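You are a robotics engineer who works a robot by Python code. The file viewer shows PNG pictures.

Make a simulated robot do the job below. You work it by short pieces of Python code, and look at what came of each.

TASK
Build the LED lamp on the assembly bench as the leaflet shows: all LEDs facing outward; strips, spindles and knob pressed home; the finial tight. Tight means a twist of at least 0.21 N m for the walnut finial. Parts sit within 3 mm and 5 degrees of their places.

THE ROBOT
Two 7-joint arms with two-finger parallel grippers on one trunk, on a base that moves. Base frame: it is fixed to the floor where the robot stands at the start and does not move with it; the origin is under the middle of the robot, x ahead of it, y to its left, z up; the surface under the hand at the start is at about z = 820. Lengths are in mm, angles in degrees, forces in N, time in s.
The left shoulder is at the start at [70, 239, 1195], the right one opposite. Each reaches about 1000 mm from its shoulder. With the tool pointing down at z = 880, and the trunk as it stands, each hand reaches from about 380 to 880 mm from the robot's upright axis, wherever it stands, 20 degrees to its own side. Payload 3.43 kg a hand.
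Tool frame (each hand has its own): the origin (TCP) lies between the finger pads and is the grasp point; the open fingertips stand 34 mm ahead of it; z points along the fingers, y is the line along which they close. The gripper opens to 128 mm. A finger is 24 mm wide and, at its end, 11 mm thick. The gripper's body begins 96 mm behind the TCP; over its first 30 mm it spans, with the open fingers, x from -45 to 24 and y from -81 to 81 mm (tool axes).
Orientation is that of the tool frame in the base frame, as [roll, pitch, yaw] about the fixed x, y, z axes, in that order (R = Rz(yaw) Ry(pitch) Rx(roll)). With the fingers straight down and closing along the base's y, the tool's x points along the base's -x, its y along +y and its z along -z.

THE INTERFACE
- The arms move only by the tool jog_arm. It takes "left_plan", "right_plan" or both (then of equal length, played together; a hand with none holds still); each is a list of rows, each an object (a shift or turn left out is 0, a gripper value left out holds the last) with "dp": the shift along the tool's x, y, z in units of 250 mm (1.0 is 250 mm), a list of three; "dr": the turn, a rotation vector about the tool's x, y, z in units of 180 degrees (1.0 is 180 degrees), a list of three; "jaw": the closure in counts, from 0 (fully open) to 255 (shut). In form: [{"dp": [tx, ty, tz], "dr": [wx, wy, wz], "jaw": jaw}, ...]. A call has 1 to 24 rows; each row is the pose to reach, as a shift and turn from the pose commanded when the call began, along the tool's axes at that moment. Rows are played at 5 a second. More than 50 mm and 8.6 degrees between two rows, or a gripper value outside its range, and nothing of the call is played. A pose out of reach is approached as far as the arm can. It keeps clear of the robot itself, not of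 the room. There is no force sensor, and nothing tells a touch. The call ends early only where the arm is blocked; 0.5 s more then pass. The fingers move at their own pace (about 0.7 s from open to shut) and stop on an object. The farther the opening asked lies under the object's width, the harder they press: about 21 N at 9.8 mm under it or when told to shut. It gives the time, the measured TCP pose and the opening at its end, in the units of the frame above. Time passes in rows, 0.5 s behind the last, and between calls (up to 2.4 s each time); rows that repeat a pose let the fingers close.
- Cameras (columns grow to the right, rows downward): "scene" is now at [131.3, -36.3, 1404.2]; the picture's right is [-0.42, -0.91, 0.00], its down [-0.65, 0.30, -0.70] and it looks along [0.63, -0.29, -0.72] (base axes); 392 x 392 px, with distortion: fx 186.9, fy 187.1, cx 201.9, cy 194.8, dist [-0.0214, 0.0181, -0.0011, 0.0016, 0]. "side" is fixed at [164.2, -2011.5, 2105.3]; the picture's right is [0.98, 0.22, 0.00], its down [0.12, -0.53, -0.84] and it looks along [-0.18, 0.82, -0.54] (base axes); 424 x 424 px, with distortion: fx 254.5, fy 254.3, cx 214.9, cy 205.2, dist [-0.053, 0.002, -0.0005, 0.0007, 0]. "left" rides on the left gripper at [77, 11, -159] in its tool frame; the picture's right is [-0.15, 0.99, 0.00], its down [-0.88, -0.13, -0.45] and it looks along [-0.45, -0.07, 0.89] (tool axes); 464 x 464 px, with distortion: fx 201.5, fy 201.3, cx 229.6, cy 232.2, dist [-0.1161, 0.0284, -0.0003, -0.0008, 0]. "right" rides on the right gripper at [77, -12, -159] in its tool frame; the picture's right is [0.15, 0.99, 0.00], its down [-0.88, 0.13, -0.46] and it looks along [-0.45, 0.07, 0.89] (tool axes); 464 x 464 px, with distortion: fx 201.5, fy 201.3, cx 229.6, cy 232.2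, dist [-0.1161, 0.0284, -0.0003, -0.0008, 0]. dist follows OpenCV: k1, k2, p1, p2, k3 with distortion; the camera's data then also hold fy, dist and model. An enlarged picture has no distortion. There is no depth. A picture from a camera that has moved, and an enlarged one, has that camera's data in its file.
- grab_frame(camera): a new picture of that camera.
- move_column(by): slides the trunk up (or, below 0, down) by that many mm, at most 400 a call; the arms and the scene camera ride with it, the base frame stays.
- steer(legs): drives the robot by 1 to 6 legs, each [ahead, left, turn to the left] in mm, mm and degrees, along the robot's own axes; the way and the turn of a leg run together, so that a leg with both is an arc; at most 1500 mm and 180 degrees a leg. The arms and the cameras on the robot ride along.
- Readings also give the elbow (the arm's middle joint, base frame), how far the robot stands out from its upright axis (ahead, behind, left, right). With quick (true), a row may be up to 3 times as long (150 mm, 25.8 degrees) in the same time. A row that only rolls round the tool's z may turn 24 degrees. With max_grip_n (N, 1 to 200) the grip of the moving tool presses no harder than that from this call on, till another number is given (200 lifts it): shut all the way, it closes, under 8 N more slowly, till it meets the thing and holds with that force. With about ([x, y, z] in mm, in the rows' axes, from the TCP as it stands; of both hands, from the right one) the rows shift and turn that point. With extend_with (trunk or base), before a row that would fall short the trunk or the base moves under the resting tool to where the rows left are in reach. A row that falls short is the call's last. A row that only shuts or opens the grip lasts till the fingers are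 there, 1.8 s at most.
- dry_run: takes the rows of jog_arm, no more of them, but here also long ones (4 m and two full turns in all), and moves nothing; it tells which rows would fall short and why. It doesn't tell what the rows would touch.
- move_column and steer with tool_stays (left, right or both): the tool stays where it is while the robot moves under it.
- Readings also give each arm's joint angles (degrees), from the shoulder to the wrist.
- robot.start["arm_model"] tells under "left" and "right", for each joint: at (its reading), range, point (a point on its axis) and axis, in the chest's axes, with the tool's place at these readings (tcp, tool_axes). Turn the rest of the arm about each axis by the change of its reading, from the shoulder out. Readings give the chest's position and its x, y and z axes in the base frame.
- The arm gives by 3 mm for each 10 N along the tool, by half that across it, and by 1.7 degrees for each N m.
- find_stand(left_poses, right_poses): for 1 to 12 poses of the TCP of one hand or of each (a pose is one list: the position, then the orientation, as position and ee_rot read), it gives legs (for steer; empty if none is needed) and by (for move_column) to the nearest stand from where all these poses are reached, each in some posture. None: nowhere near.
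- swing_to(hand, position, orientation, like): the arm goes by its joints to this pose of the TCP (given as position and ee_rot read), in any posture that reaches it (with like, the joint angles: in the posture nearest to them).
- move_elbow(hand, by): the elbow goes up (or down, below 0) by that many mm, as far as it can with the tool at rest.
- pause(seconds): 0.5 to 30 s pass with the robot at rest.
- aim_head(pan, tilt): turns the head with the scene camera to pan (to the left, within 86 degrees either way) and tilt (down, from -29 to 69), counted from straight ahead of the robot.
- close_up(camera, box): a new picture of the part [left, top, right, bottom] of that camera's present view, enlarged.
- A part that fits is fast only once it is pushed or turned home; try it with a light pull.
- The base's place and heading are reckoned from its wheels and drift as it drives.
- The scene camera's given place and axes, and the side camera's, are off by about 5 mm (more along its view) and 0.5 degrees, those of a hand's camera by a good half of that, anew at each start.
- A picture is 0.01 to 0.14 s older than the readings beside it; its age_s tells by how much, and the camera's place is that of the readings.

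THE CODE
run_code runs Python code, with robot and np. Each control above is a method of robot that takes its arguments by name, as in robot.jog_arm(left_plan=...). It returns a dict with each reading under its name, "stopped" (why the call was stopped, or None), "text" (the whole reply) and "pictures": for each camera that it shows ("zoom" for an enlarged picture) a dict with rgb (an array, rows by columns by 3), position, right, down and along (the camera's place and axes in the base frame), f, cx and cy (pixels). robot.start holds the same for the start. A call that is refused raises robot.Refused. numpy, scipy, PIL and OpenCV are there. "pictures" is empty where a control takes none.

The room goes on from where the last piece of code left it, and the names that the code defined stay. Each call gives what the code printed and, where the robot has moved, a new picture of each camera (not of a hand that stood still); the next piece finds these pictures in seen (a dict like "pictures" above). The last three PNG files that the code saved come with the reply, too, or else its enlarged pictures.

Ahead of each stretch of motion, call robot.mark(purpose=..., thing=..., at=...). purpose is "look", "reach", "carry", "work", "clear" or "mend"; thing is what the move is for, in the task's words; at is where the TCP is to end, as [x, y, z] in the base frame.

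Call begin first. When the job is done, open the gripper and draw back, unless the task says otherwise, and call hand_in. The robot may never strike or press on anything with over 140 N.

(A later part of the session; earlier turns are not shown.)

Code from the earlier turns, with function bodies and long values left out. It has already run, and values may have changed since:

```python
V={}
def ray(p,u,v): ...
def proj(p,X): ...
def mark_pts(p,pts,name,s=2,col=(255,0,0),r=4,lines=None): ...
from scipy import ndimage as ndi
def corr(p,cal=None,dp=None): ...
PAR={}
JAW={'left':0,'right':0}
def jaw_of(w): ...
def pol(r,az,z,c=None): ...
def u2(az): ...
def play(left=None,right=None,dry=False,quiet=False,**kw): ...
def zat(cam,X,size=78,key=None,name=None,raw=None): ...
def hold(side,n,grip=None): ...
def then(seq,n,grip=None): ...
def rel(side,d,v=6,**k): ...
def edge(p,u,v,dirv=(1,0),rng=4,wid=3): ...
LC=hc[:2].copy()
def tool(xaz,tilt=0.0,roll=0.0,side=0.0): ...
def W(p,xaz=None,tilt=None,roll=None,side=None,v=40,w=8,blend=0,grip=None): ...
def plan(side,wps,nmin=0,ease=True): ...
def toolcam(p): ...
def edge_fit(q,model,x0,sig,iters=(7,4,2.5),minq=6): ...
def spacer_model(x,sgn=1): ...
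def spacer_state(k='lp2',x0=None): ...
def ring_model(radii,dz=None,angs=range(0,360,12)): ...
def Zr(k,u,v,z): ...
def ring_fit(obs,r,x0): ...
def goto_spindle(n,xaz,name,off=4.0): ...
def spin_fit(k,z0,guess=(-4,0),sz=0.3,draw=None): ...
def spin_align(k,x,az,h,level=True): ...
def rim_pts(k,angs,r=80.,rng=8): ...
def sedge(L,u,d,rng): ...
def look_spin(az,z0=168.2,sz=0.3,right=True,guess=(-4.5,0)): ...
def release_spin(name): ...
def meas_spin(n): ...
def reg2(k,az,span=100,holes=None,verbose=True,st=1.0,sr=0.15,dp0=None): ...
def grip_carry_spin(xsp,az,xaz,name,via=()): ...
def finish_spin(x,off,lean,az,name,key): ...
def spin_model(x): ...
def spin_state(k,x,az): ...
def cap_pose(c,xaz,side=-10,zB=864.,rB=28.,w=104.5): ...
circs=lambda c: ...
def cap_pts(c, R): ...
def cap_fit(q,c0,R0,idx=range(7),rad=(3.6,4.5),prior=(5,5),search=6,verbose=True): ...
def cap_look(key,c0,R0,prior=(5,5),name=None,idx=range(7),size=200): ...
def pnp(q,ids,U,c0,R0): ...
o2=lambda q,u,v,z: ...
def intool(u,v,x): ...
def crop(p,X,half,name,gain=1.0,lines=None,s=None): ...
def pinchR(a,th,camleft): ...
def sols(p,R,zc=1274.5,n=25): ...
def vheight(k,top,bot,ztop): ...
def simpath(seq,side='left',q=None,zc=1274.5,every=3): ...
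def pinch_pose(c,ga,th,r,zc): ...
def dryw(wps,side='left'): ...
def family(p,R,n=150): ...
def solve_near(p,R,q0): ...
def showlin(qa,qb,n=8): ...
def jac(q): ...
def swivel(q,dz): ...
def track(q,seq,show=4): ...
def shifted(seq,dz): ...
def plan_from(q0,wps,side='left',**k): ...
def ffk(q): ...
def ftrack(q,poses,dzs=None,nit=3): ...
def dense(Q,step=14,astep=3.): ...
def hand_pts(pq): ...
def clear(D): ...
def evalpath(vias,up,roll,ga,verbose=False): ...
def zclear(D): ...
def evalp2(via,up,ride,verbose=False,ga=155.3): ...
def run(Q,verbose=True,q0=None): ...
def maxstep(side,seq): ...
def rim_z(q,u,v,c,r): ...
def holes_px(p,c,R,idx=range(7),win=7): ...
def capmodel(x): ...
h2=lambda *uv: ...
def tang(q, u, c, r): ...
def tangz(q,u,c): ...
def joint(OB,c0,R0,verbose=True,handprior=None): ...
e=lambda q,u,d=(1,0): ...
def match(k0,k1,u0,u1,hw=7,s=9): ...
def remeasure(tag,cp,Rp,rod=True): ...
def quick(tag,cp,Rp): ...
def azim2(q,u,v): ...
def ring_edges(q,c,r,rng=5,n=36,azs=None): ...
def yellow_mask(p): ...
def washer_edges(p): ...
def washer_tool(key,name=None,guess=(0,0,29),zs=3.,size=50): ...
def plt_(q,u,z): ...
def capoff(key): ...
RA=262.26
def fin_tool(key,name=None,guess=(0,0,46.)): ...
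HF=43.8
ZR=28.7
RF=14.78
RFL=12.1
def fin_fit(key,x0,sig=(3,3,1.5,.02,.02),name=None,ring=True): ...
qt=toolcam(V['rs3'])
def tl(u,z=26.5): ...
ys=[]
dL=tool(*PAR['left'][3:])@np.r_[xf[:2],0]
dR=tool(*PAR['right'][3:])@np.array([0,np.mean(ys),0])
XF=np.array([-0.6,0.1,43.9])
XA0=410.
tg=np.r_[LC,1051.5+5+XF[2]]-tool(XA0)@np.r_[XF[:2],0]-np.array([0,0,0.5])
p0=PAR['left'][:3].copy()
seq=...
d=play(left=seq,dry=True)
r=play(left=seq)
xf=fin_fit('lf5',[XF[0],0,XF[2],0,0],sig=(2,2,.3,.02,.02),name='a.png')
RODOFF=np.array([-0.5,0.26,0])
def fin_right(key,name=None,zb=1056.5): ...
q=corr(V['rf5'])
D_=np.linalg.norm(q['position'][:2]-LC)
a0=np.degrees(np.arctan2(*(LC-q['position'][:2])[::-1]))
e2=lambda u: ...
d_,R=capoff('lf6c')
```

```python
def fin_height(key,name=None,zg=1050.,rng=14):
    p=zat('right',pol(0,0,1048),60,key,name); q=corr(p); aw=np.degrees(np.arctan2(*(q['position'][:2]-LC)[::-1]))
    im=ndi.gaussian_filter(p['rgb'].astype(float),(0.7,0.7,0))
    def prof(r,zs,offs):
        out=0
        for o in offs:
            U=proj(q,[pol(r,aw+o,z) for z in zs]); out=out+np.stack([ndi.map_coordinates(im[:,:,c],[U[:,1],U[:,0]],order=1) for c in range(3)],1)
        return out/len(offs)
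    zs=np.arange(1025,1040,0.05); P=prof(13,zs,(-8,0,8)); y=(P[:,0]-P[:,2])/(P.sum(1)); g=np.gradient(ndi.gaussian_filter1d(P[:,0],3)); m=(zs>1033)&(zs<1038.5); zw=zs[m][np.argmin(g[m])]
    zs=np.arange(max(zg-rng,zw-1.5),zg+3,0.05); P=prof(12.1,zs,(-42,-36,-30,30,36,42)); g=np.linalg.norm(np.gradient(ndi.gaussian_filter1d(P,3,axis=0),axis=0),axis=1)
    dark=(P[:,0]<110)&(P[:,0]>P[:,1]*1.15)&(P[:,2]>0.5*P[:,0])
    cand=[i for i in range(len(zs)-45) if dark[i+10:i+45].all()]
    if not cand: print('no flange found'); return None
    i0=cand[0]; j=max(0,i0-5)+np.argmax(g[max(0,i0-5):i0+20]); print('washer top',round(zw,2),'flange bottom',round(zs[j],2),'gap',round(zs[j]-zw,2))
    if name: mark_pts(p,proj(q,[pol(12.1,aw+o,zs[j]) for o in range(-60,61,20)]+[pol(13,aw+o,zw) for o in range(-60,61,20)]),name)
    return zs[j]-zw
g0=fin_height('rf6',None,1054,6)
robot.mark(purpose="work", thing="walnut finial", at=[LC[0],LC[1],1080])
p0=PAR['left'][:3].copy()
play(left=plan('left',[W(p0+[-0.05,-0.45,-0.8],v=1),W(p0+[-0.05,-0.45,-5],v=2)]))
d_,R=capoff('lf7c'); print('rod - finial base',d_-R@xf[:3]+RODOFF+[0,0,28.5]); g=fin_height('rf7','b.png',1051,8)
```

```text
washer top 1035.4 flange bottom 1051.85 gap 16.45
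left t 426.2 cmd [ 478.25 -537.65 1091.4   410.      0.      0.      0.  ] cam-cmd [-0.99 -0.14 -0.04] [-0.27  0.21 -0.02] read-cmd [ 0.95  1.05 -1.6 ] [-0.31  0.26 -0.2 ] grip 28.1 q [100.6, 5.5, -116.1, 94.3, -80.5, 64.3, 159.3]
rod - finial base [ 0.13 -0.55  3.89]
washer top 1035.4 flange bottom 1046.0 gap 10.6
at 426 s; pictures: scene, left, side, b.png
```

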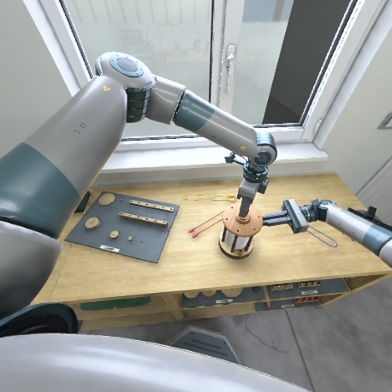

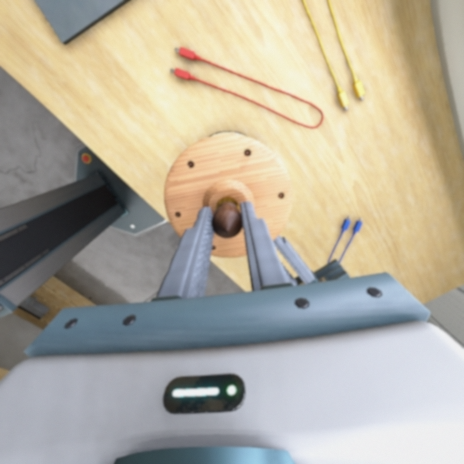

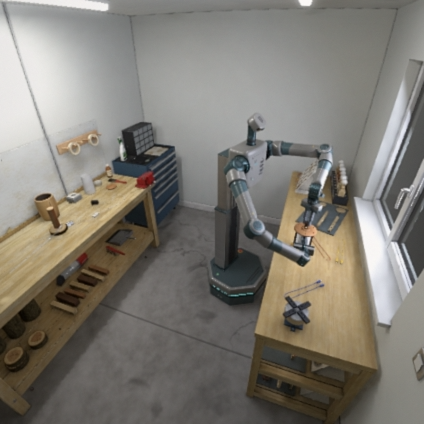

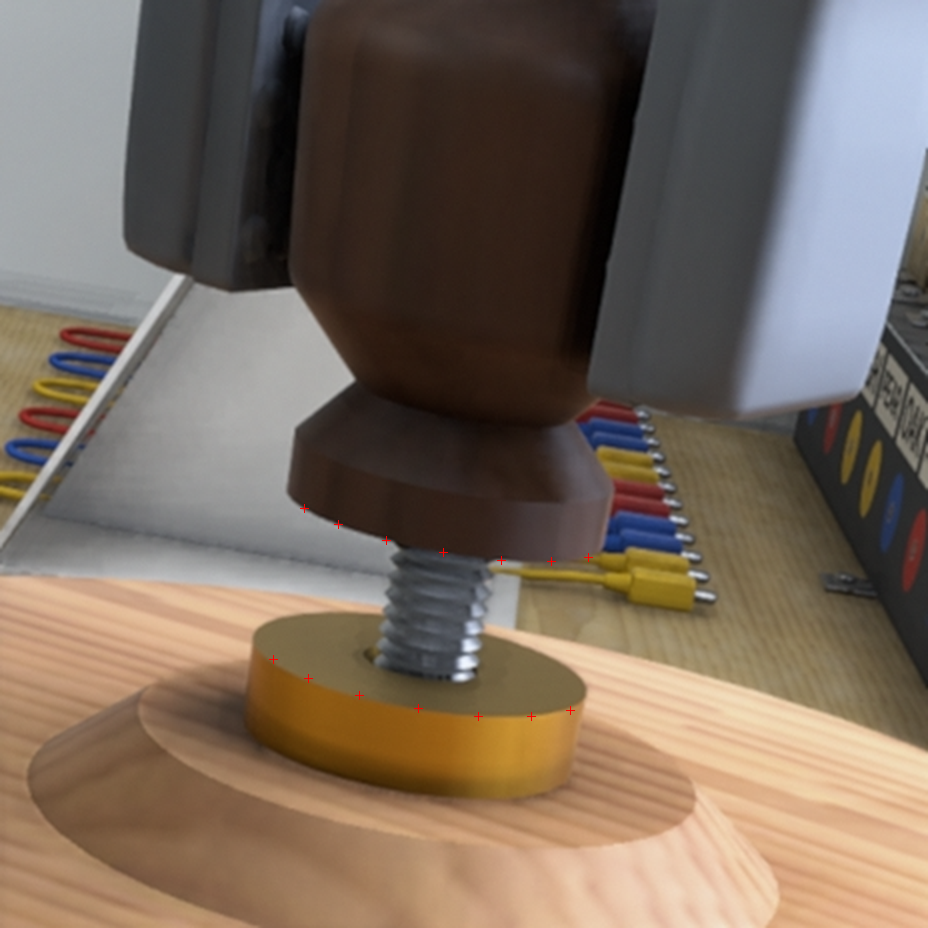

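```python
play(left=rel('left',[0.05,-0.3,-3.5],v=2))
d_,R=capoff('lf8c'); print('rod - finial base',d_-R@xf[:3]+RODOFF+[0,0,28.5]); g=fin_height('rf8','b.png',1045,8)
```

```text
left t 427.1 cmd [ 478.3  -537.95 1087.9   410.      0.      0.      0.  ] cam-cmd [-0.38 -1.29  2.66] [-0.16  0.31  0.04] read-cmd [-0.1   0.45  0.1 ] [-0.24  0.33 -0.2 ] grip 28.1 q [100.3, 5.3, -116.2, 94.1, -80.6, 64.2, 159.2]
rod - finial base [ 0.37 -0.27  6.47]
washer top 1035.4 flange bottom 1043.25 gap 7.85
at 427 s; pictures: scene, side, b.png
```

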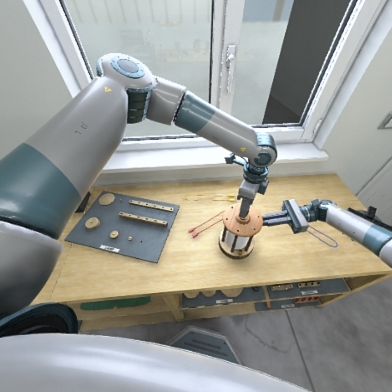

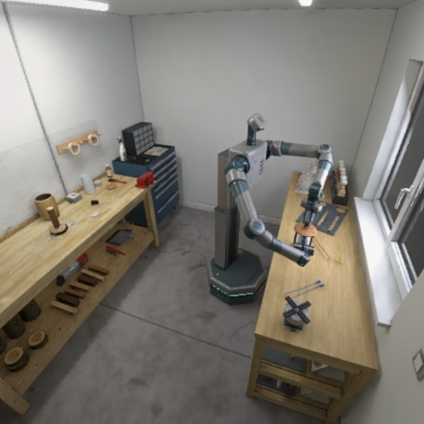

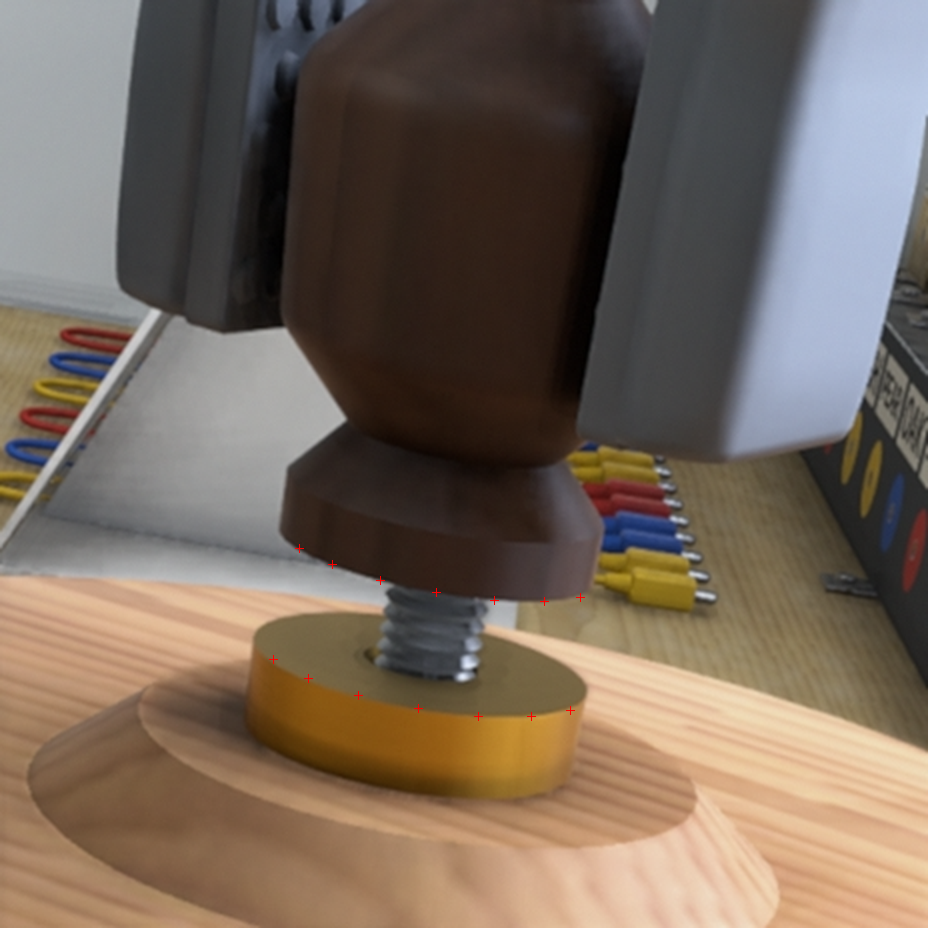

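```python
play(left=rel('left',[0.2,-0.1,-2.5],v=2))
d_,R=capoff('lf9c'); print('rod - finial base',d_-R@xf[:3]+RODOFF+[0,0,28.5]); g=fin_height('rf9','b.png',1043,8)
```

```text
left t 427.8 cmd [ 478.5  -538.05 1085.4   410.      0.      0.      0.  ] cam-cmd [ 0.16 -0.61  1.18] [-0.11  0.28 -0.01] read-cmd [ 0.   -0.05 -0.6 ] [-0.17  0.27 -0.2 ] grip 28.1 q [100.1, 5.3, -116.3, 93.9, -80.8, 64.1, 159.3]
rod - finial base [0.22 0.14 8.49]
washer top 1035.35 flange bottom 1041.1 gap 5.75
at 428 s; pictures: scene, side, b.png
```

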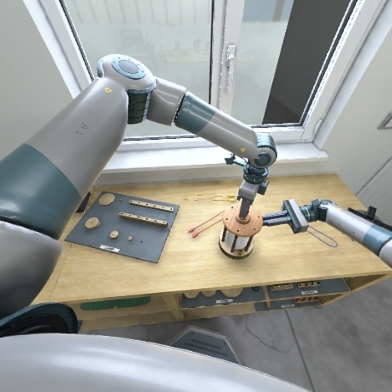

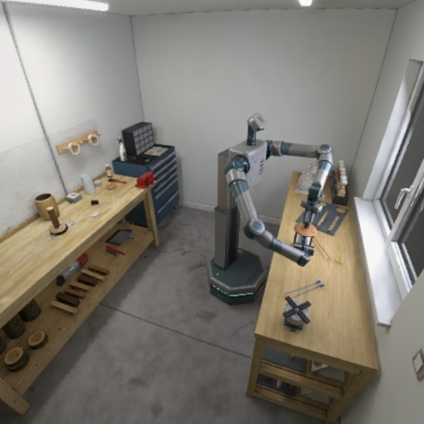

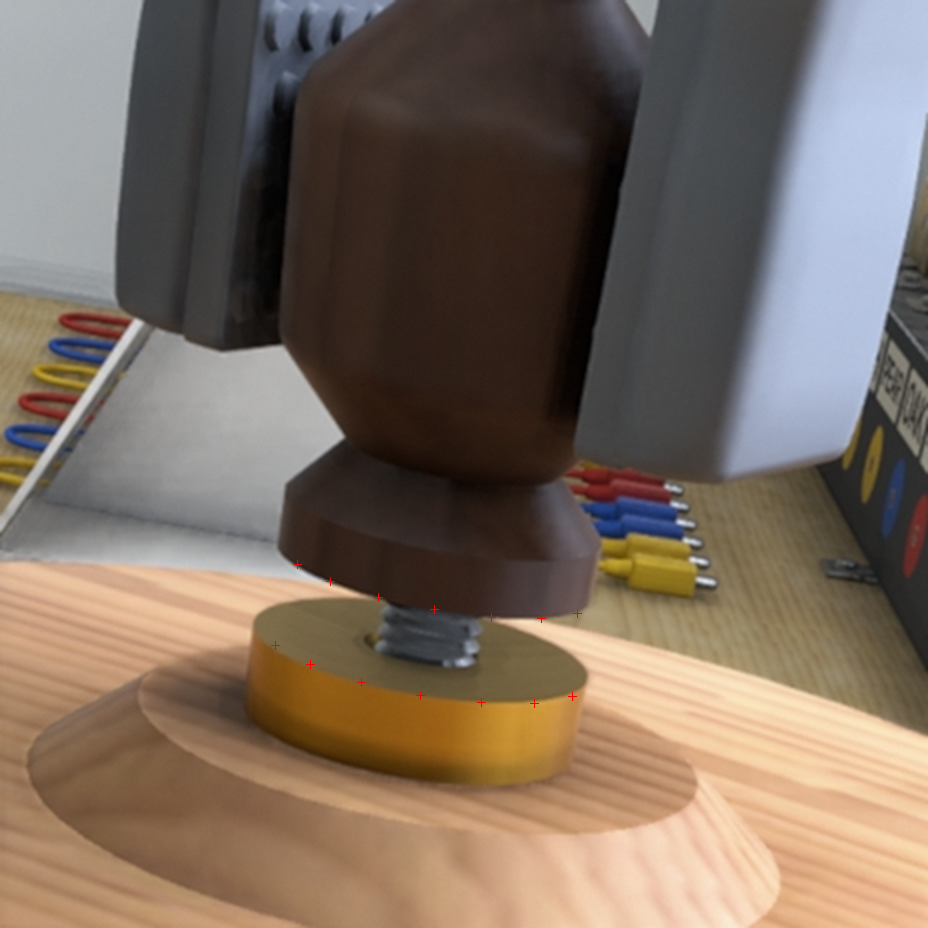

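```python
play(left=rel('left',[0.1,0,-3],v=2))
d_,R=capoff('lf10c'); print('rod - finial base',d_-R@xf[:3]+RODOFF+[0,0,28.5]); g=fin_height('rf10','b.png',1041,8)
```

```text
left t 428.7 cmd [ 478.6  -538.05 1082.4   410.      0.      0.      0.  ] cam-cmd [ 0.13 -0.61  4.17] [-0.11  0.36 -0.03] read-cmd [-0.1   0.05  2.3 ] [-0.24  0.33 -0.2 ] grip 27.9 q [100.0, 5.3, -116.3, 93.8, -80.8, 64.1, 159.1]
rod - finial base [-0.09  0.17  9.64]
washer top 1035.2 flange bottom 1034.95 gap -0.25
at 429 s; pictures: scene, side, b.png
```

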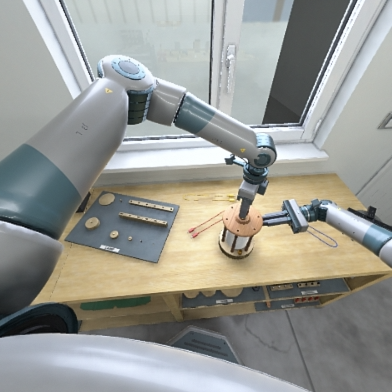

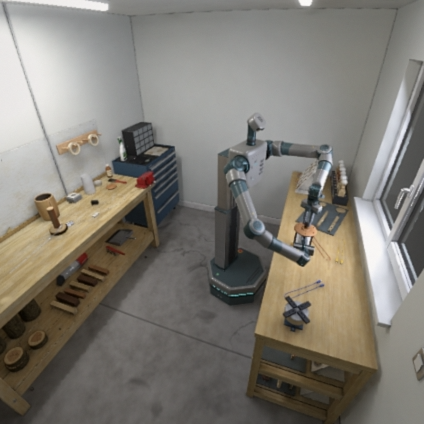

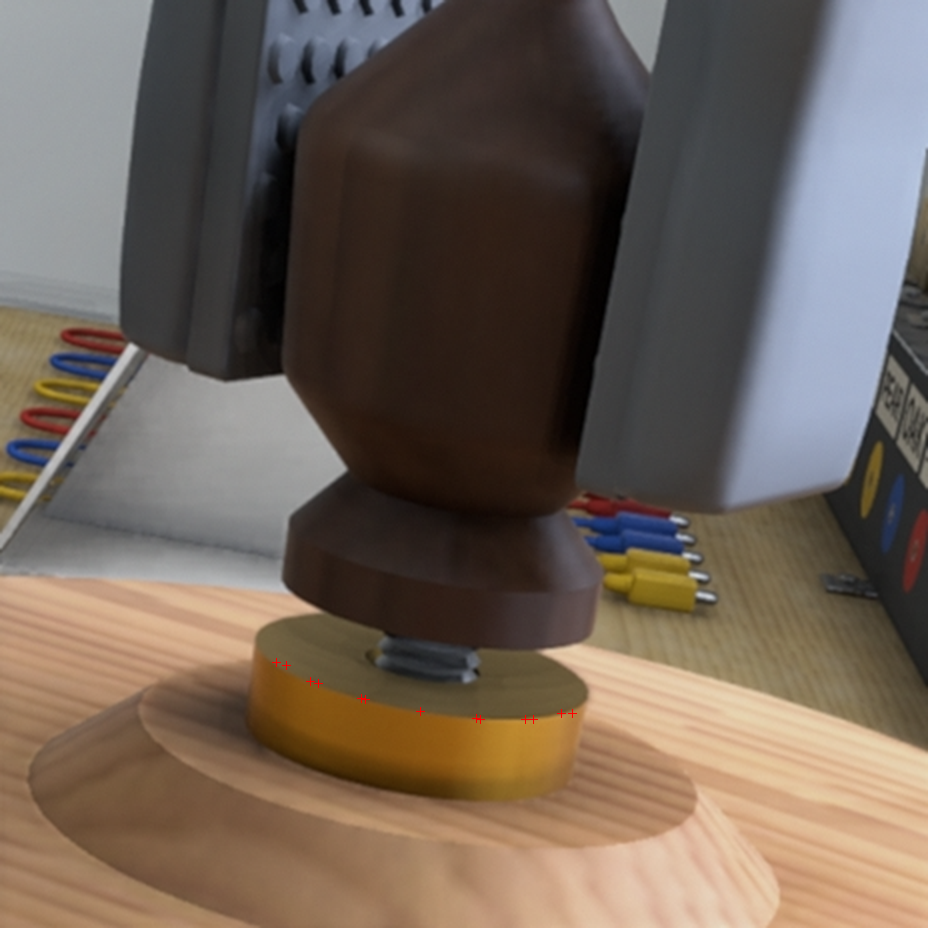

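```python
def turn_seq(xa1,A,off,z1,step=21.,jaw=None,ease=True):
    q0=PAR['left'].copy(); n=int(np.ceil(abs(xa1-q0[3])/step))+(1 if ease else 0); w=np.ones(n)
    if ease: w[0]=w[-1]=0.5
    s=np.cumsum(w)/w.sum(); A0=q0[:2]+(tool(*q0[3:])@np.r_[off,0])[:2]; out=[]
    for u in s:
        q=q0.copy(); q[3]=q0[3]+u*(xa1-q0[3]); q[2]=q0[2]+u*(z1-q0[2]); q[:2]=A0+u*(A-A0)-(tool(*q[3:])@np.r_[off,0])[:2]; out.append((q,JAW['left'] if jaw is None else jaw))
    return out
def play_turn(xa1,A,off,z1,step=21.,**k):
    try: return play(left=turn_seq(xa1,A,off,z1,step,**k))
    except robot.Refused as e:
        print('refused:',e); return play(left=turn_seq(xa1,A,off,z1,8.4,**k))
offF=xf[:2].copy(); AX=PAR['left'][:2]+(tool(*PAR['left'][3:])@np.r_[offF,0])[:2]; print(AX)
d=play(left=turn_seq(90,AX,offF,PAR['left'][2]-0.8),dry=True); assert 'every row is in reach' in d['text']
r=play_turn(90,AX,offF,PAR['left'][2]-0.8)
d_,R=capoff('lf11c'); print('rod - finial base',d_-R@xf[:3]+RODOFF+[0,0,28.5]); zat('right',pol(0,0,1048),60,'rf11','b.png'); fin_tool('lf11','a.png')
```

```text
[ 478.18 -538.77]
17 rows; every row is in reach
left t 432.6 cmd [ 478.03 -537.95 1081.6    90.      0.      0.      0.  ] cam-cmd [-0.   -0.6   3.04] [0.07 0.17 0.15] read-cmd [ 0.27 -0.15  3.4 ] [0.1 0.2 0.1] grip 27.9 q [92.9, 7.8, -106.8, 93.7, -88.1, 73.4, -159.6]
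rod - finial base [-0.15  0.02 10.81]
at 433 s; pictures: scene, left, side, b.png, a.png
```

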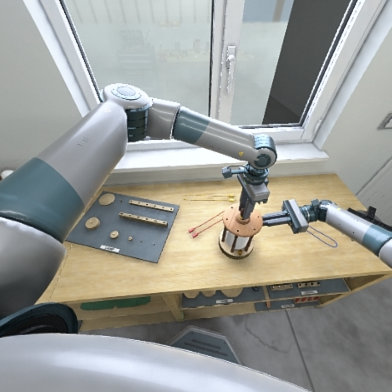

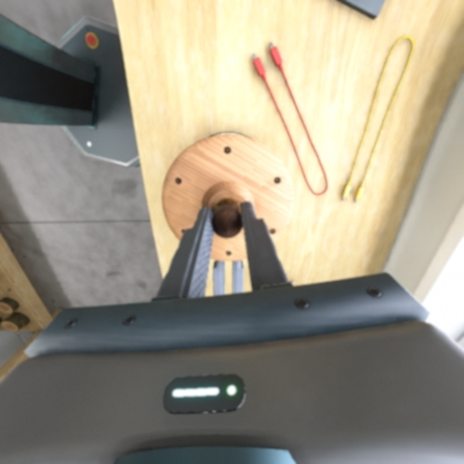

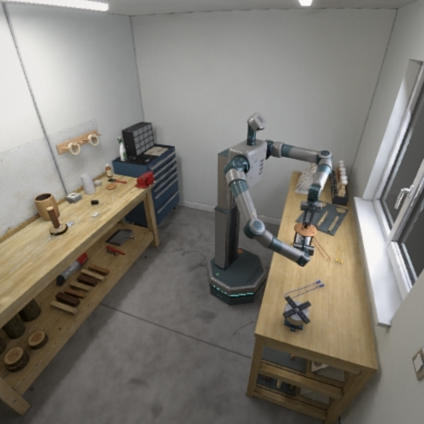

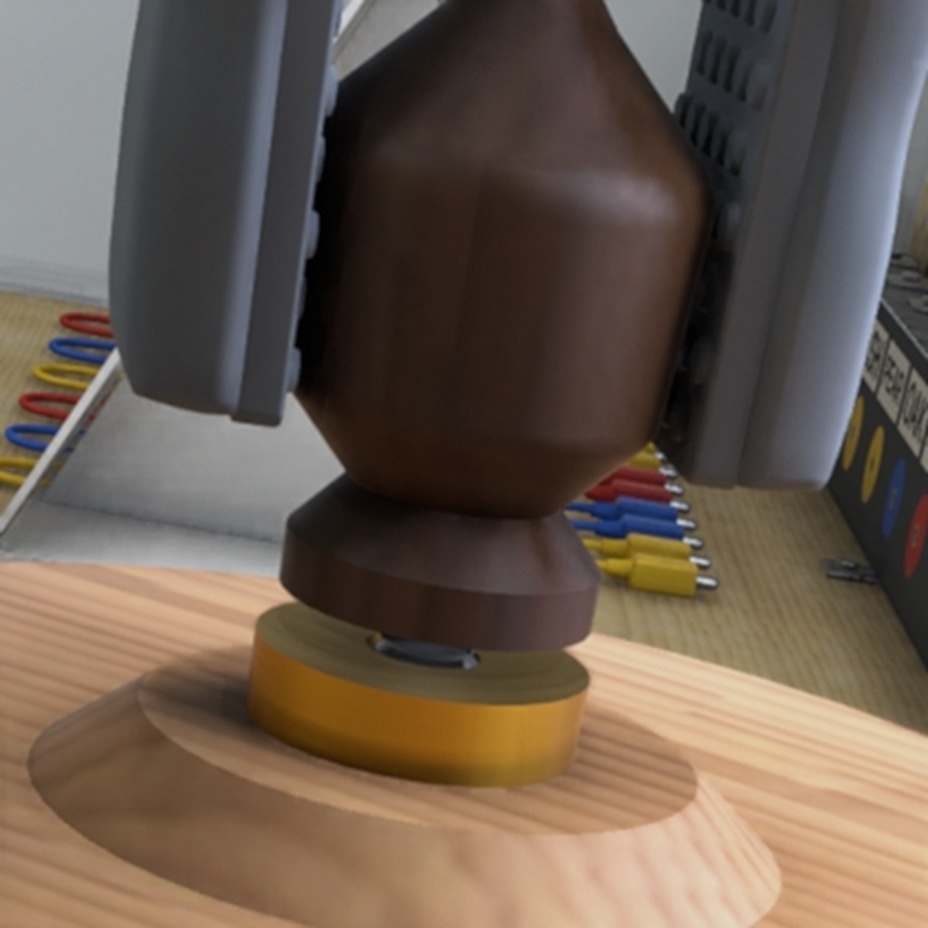

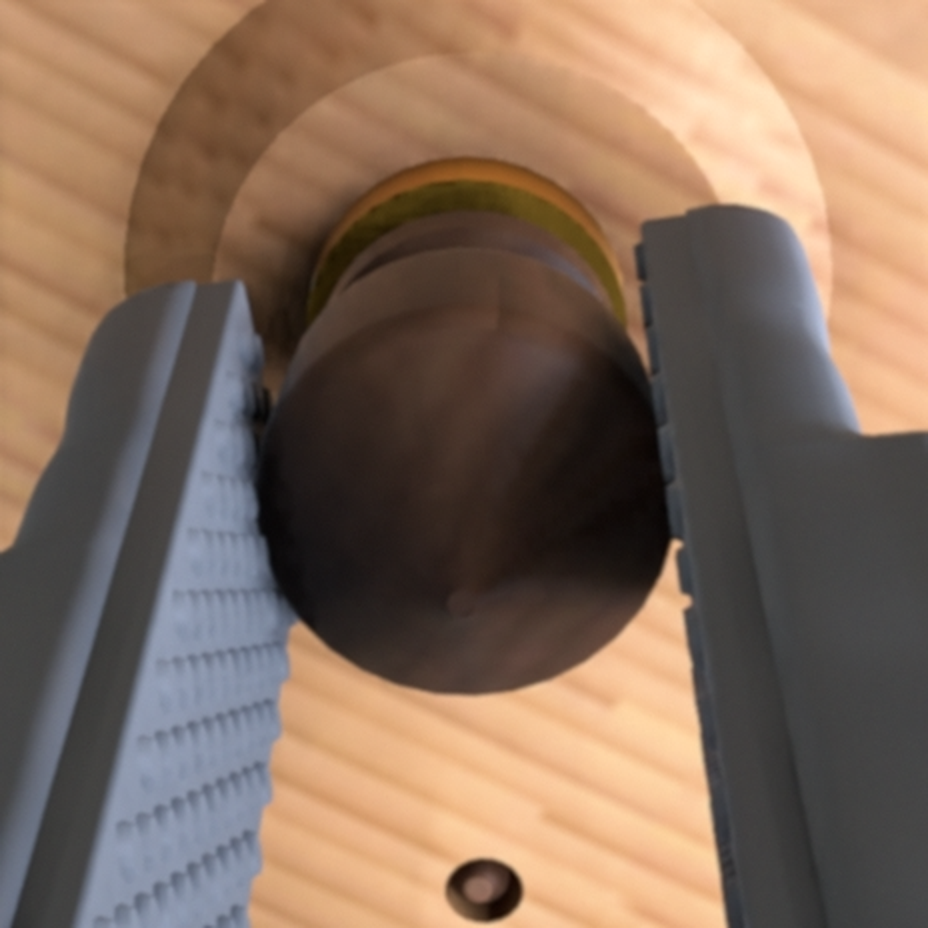

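```python
p=fin_tool('ft_a','a.png')
p=zat('right',pol(0,0,1048),60,'fr_a','b.png')
```

```text
at 433 s; pictures: a.png, b.png
```

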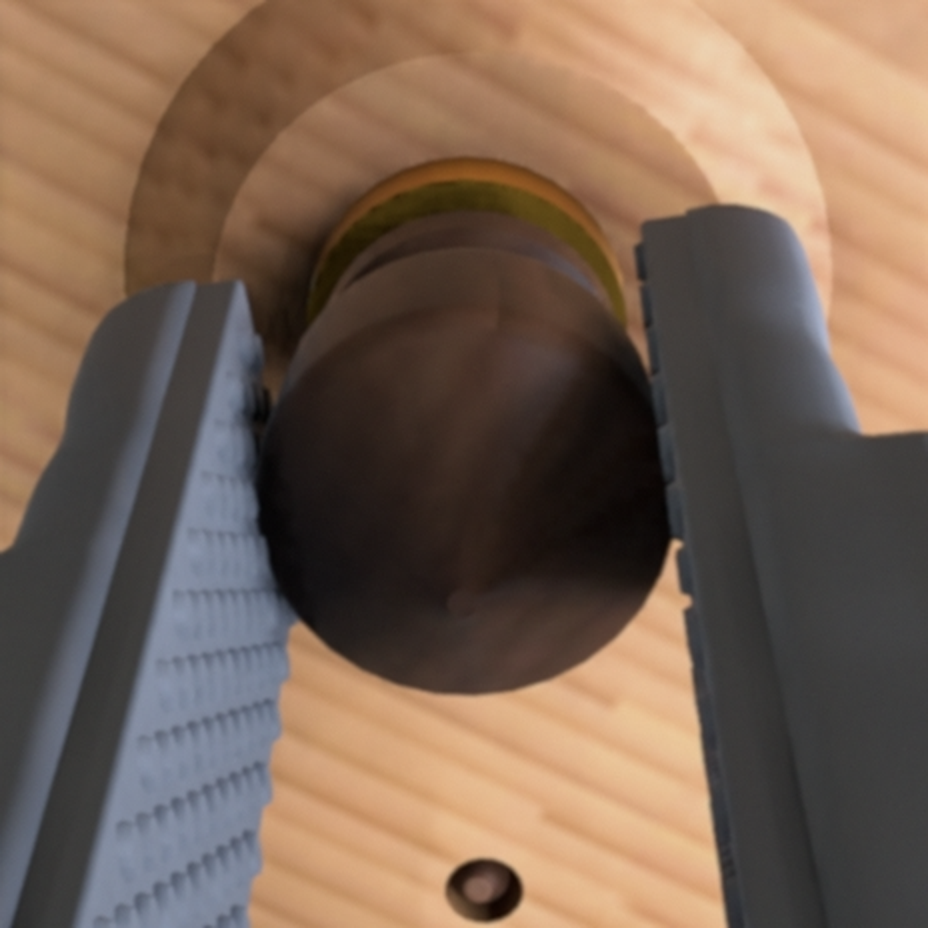

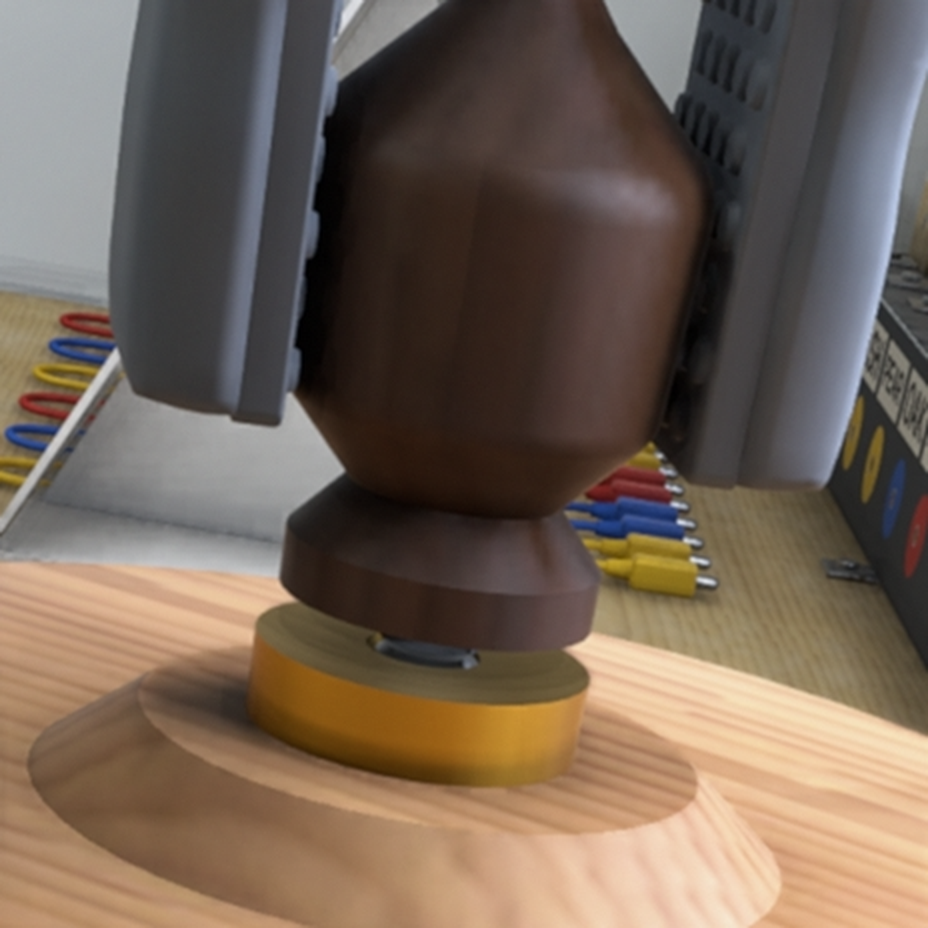

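```python
def rewind(xa=410.,z=None,op=40.):
    z=PAR['left'][2] if z is None else z
    robot.mark(purpose="work",thing="walnut finial",at=[float(AX[0]),float(AX[1]),float(z)])
    q0=PAR['left'].copy()
    seq=hold('left',1,op)+turn_seq(xa,AX,np.zeros(2),z,jaw=jaw_of(op))
    return play(left=seq)
r=rewind(410.,1081.6)
p=fin_tool('ft_b','a.png')
p=zat('right',pol(0,0,1048),60,'fr_b','b.png')
```

```text
left t 437.0 cmd [ 478.18 -538.77 1081.6   410.      0.      0.      0.  ] cam-cmd [ 0.57 -1.07  1.46] [-0.08  0.08  0.14] read-cmd [-0.88  0.47 -0.3 ] [ 0.08 -0.06  0.  ] grip 39.8 q [100.4, 4.9, -116.7, 93.9, -80.6, 63.8, 159.5]
at 437 s; pictures: scene, left, side, a.png, b.png
```

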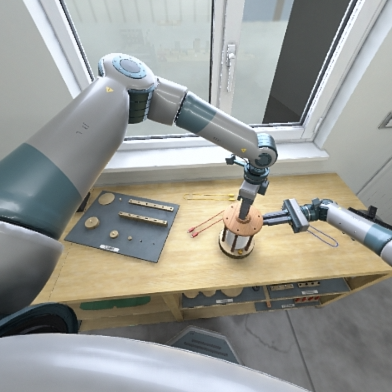

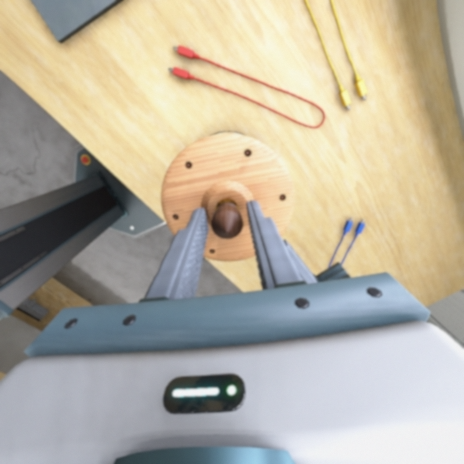

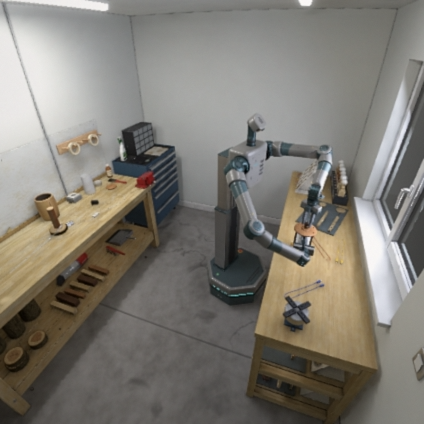

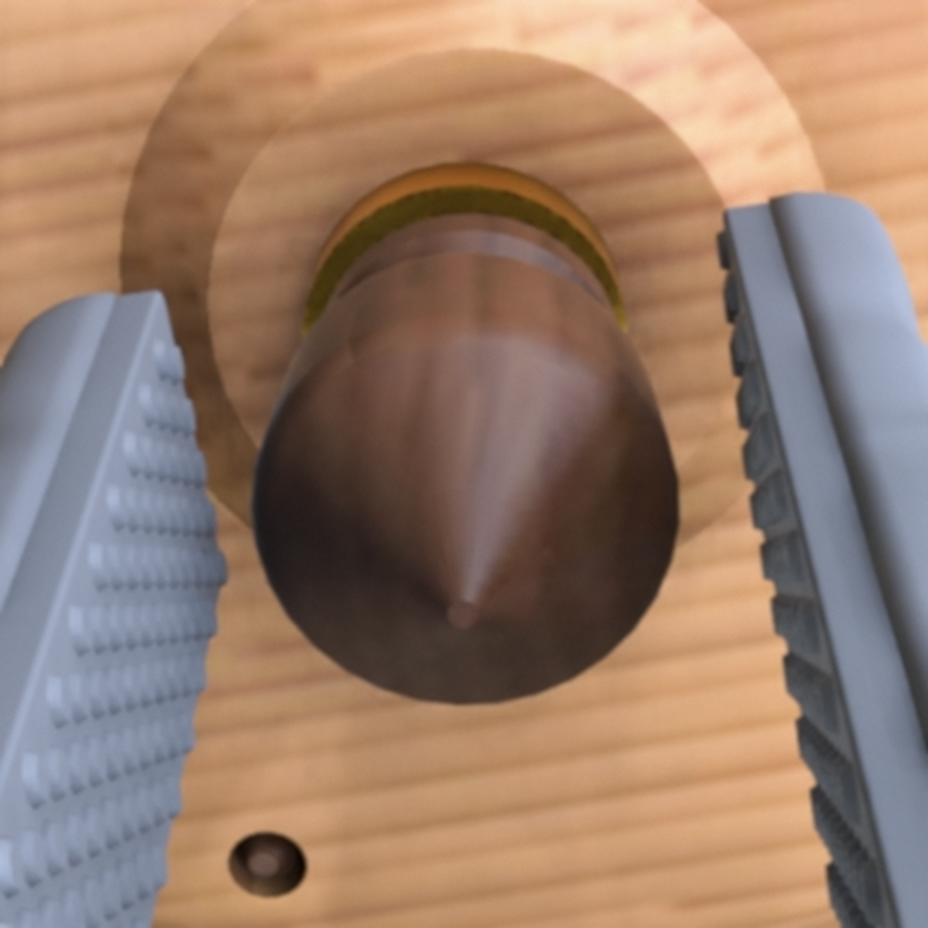

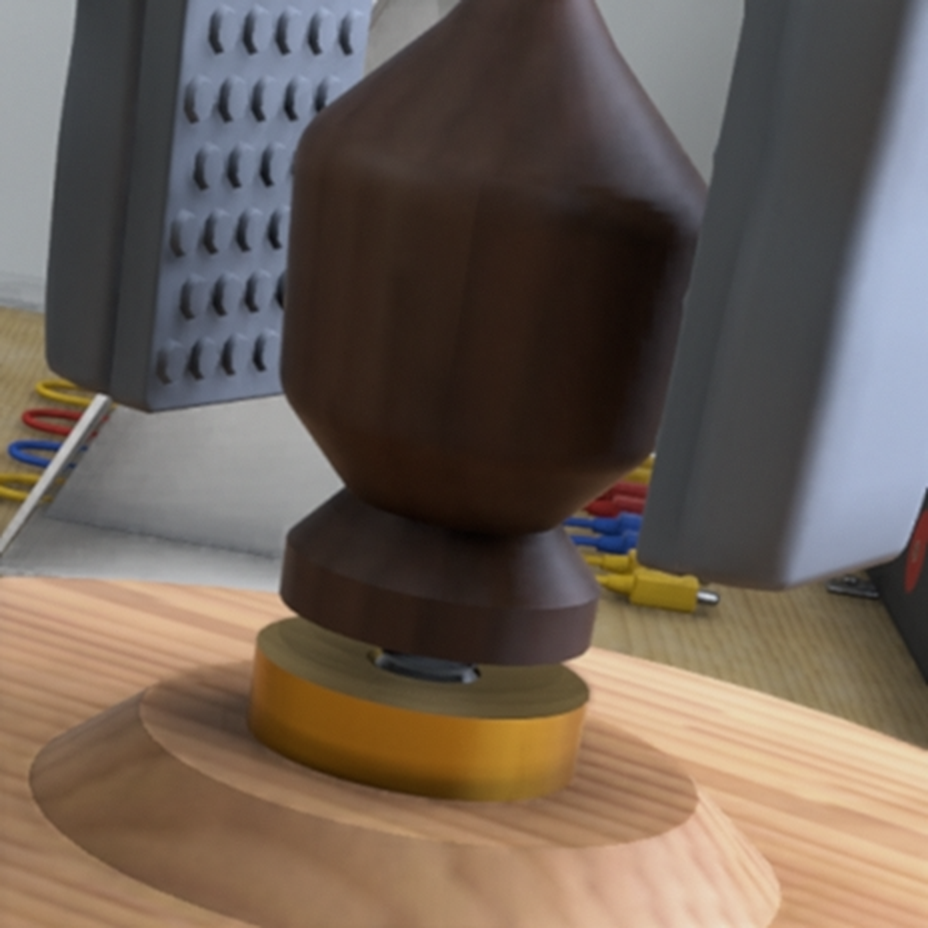

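```python
def stroke(xa=90.,dz=1.15,step=21.):
    z=PAR['left'][2]-dz
    robot.mark(purpose="work",thing="walnut finial",at=[float(AX[0]),float(AX[1]),float(z)])
    seq=hold('left',1,0)+turn_seq(xa,AX,np.zeros(2),z,step,jaw=255.)
    return play(left=seq)
r=stroke()
p=fin_tool('ft_c','a.png')
p=zat('right',pol(0,0,1048),60,'fr_c','b.png')
```

```text
left t 441.4 cmd [ 478.18 -538.77 1080.45   90.      0.      0.      0.  ] cam-cmd [-0.06 -0.71  1.08] [0.16 0.21 0.08] read-cmd [-0.48  0.17  1.95] [ 0.2  0.2 -0.1] grip 28.2 q [92.8, 7.6, -107.0, 93.5, -88.2, 73.3, -159.8]
at 441 s; pictures: scene, left, side, a.png, b.png
```

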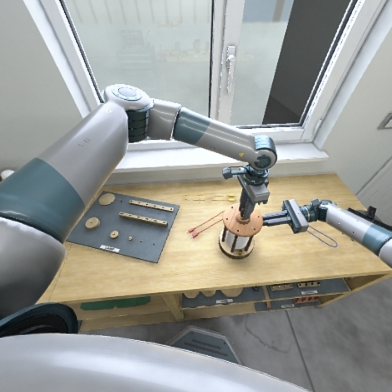

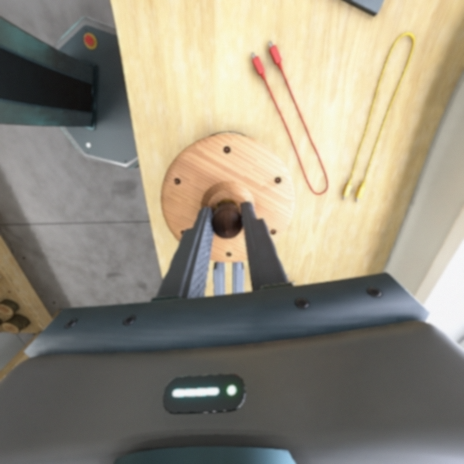

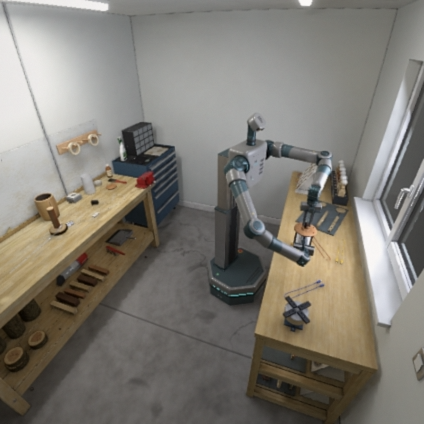

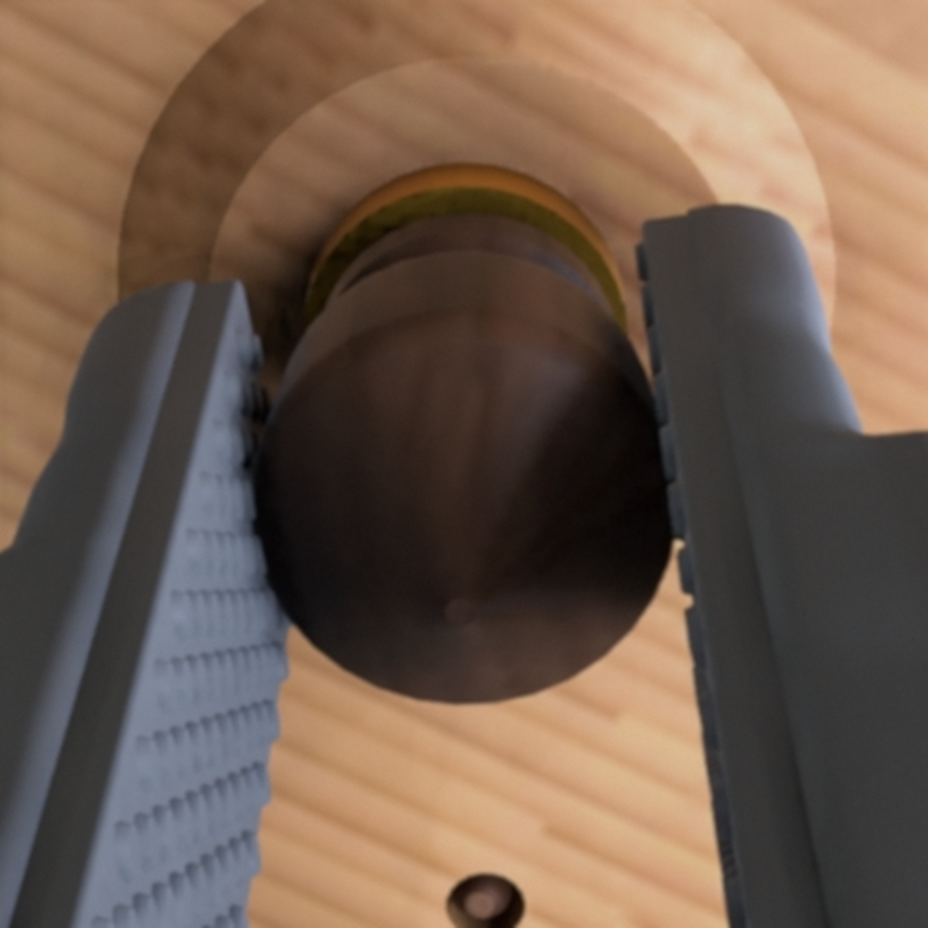

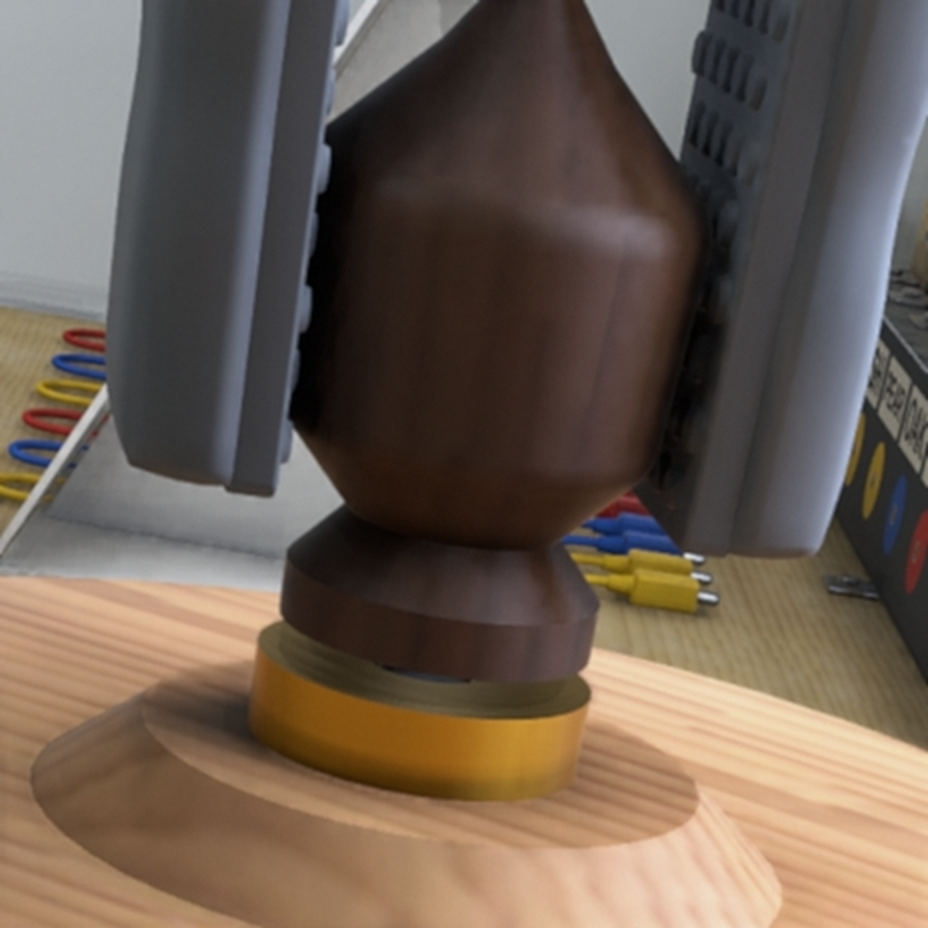

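```python
r=rewind(410.)
p=fin_tool('ft_d'); p=zat('right',pol(0,0,1048),60,'fr_d')
r=stroke()
p=fin_tool('ft_e','a.png')
p=zat('right',pol(0,0,1048),60,'fr_e','b.png')
```

```text
left t 445.8 cmd [ 478.18 -538.77 1080.45  410.      0.      0.      0.  ] cam-cmd [ 0.98 -0.19  0.97] [0.04 0.06 0.31] read-cmd [-0.08  0.47  0.25] [ 0.08 -0.06  0.2 ] grip 39.9 q [99.0, 5.3, -115.7, 93.7, -82.1, 64.9, 159.9]
left t 450.2 cmd [ 478.18 -538.77 1079.3    90.      0.      0.      0.  ] cam-cmd [-0.93 -0.39  0.67] [ 0.21  0.22 -0.32] read-cmd [-0.68  1.07 -0.3 ] [ 0.2  0.1 -0.4] grip 27.7 q [92.3, 7.6, -106.7, 93.4, -88.7, 73.6, -160.0]
at 450 s; pictures: scene, side, a.png, b.png
```

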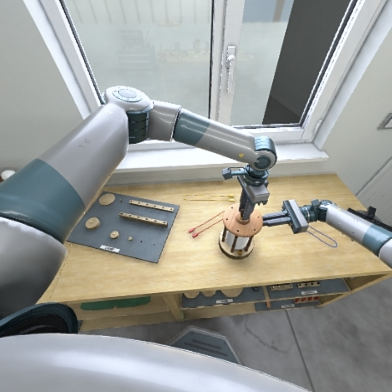

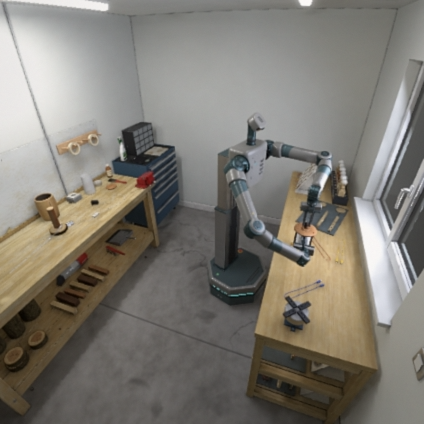

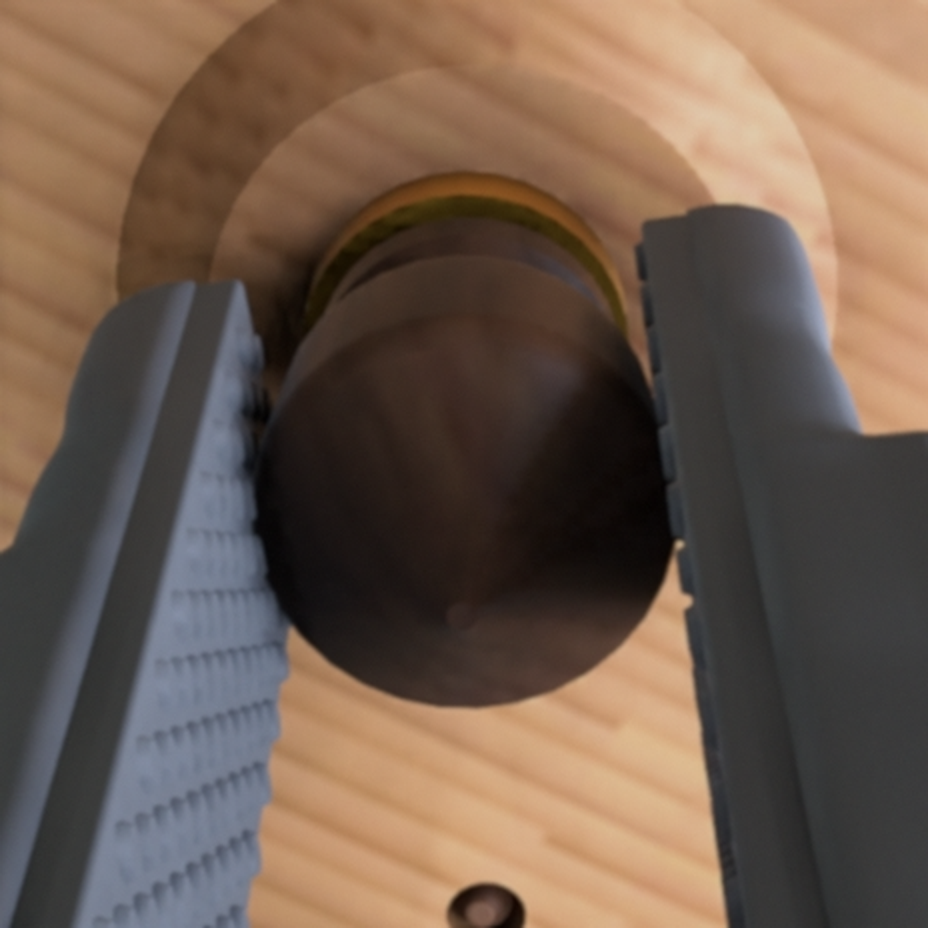

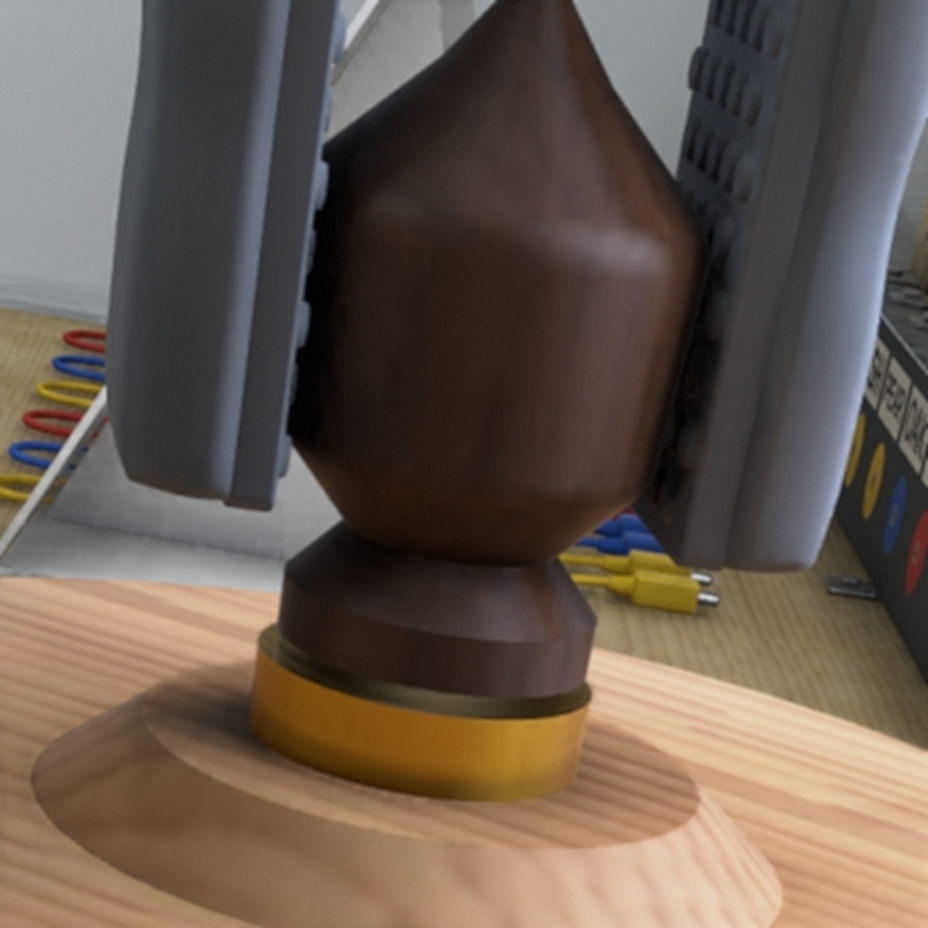

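```python
r=rewind(410.)
p=fin_tool('ft_f'); p=zat('right',pol(0,0,1048),60,'fr_f')
r=stroke(160.,dz=0.9)
p=fin_tool('ft_g','a.png')
p=zat('right',pol(0,0,1048),60,'fr_g','b.png')
```

```text
left t 454.5 cmd [ 478.18 -538.77 1079.3   410.      0.      0.      0.  ] cam-cmd [ 0.59 -1.88  1.18] [-0.03  0.24 -0.11] read-cmd [ 0.62 -0.43 -0.3 ] [-0.02  0.28 -0.1 ] grip 39.8 q [98.5, 5.5, -115.2, 93.5, -82.4, 65.2, 159.5]
left t 458.2 cmd [ 478.18 -538.77 1078.4   160.      0.      0.      0.  ] cam-cmd [-1.58 -0.2   1.57] [ 0.09  0.23 -0.24] read-cmd [-2.58 -0.83  0.  ] [ 0.1   0.28 -0.3 ] grip 28.0 q [93.5, 7.3, -108.3, 93.4, -87.3, 71.9, -90.1]
at 458 s; pictures: scene, left, side, a.png, b.png
```

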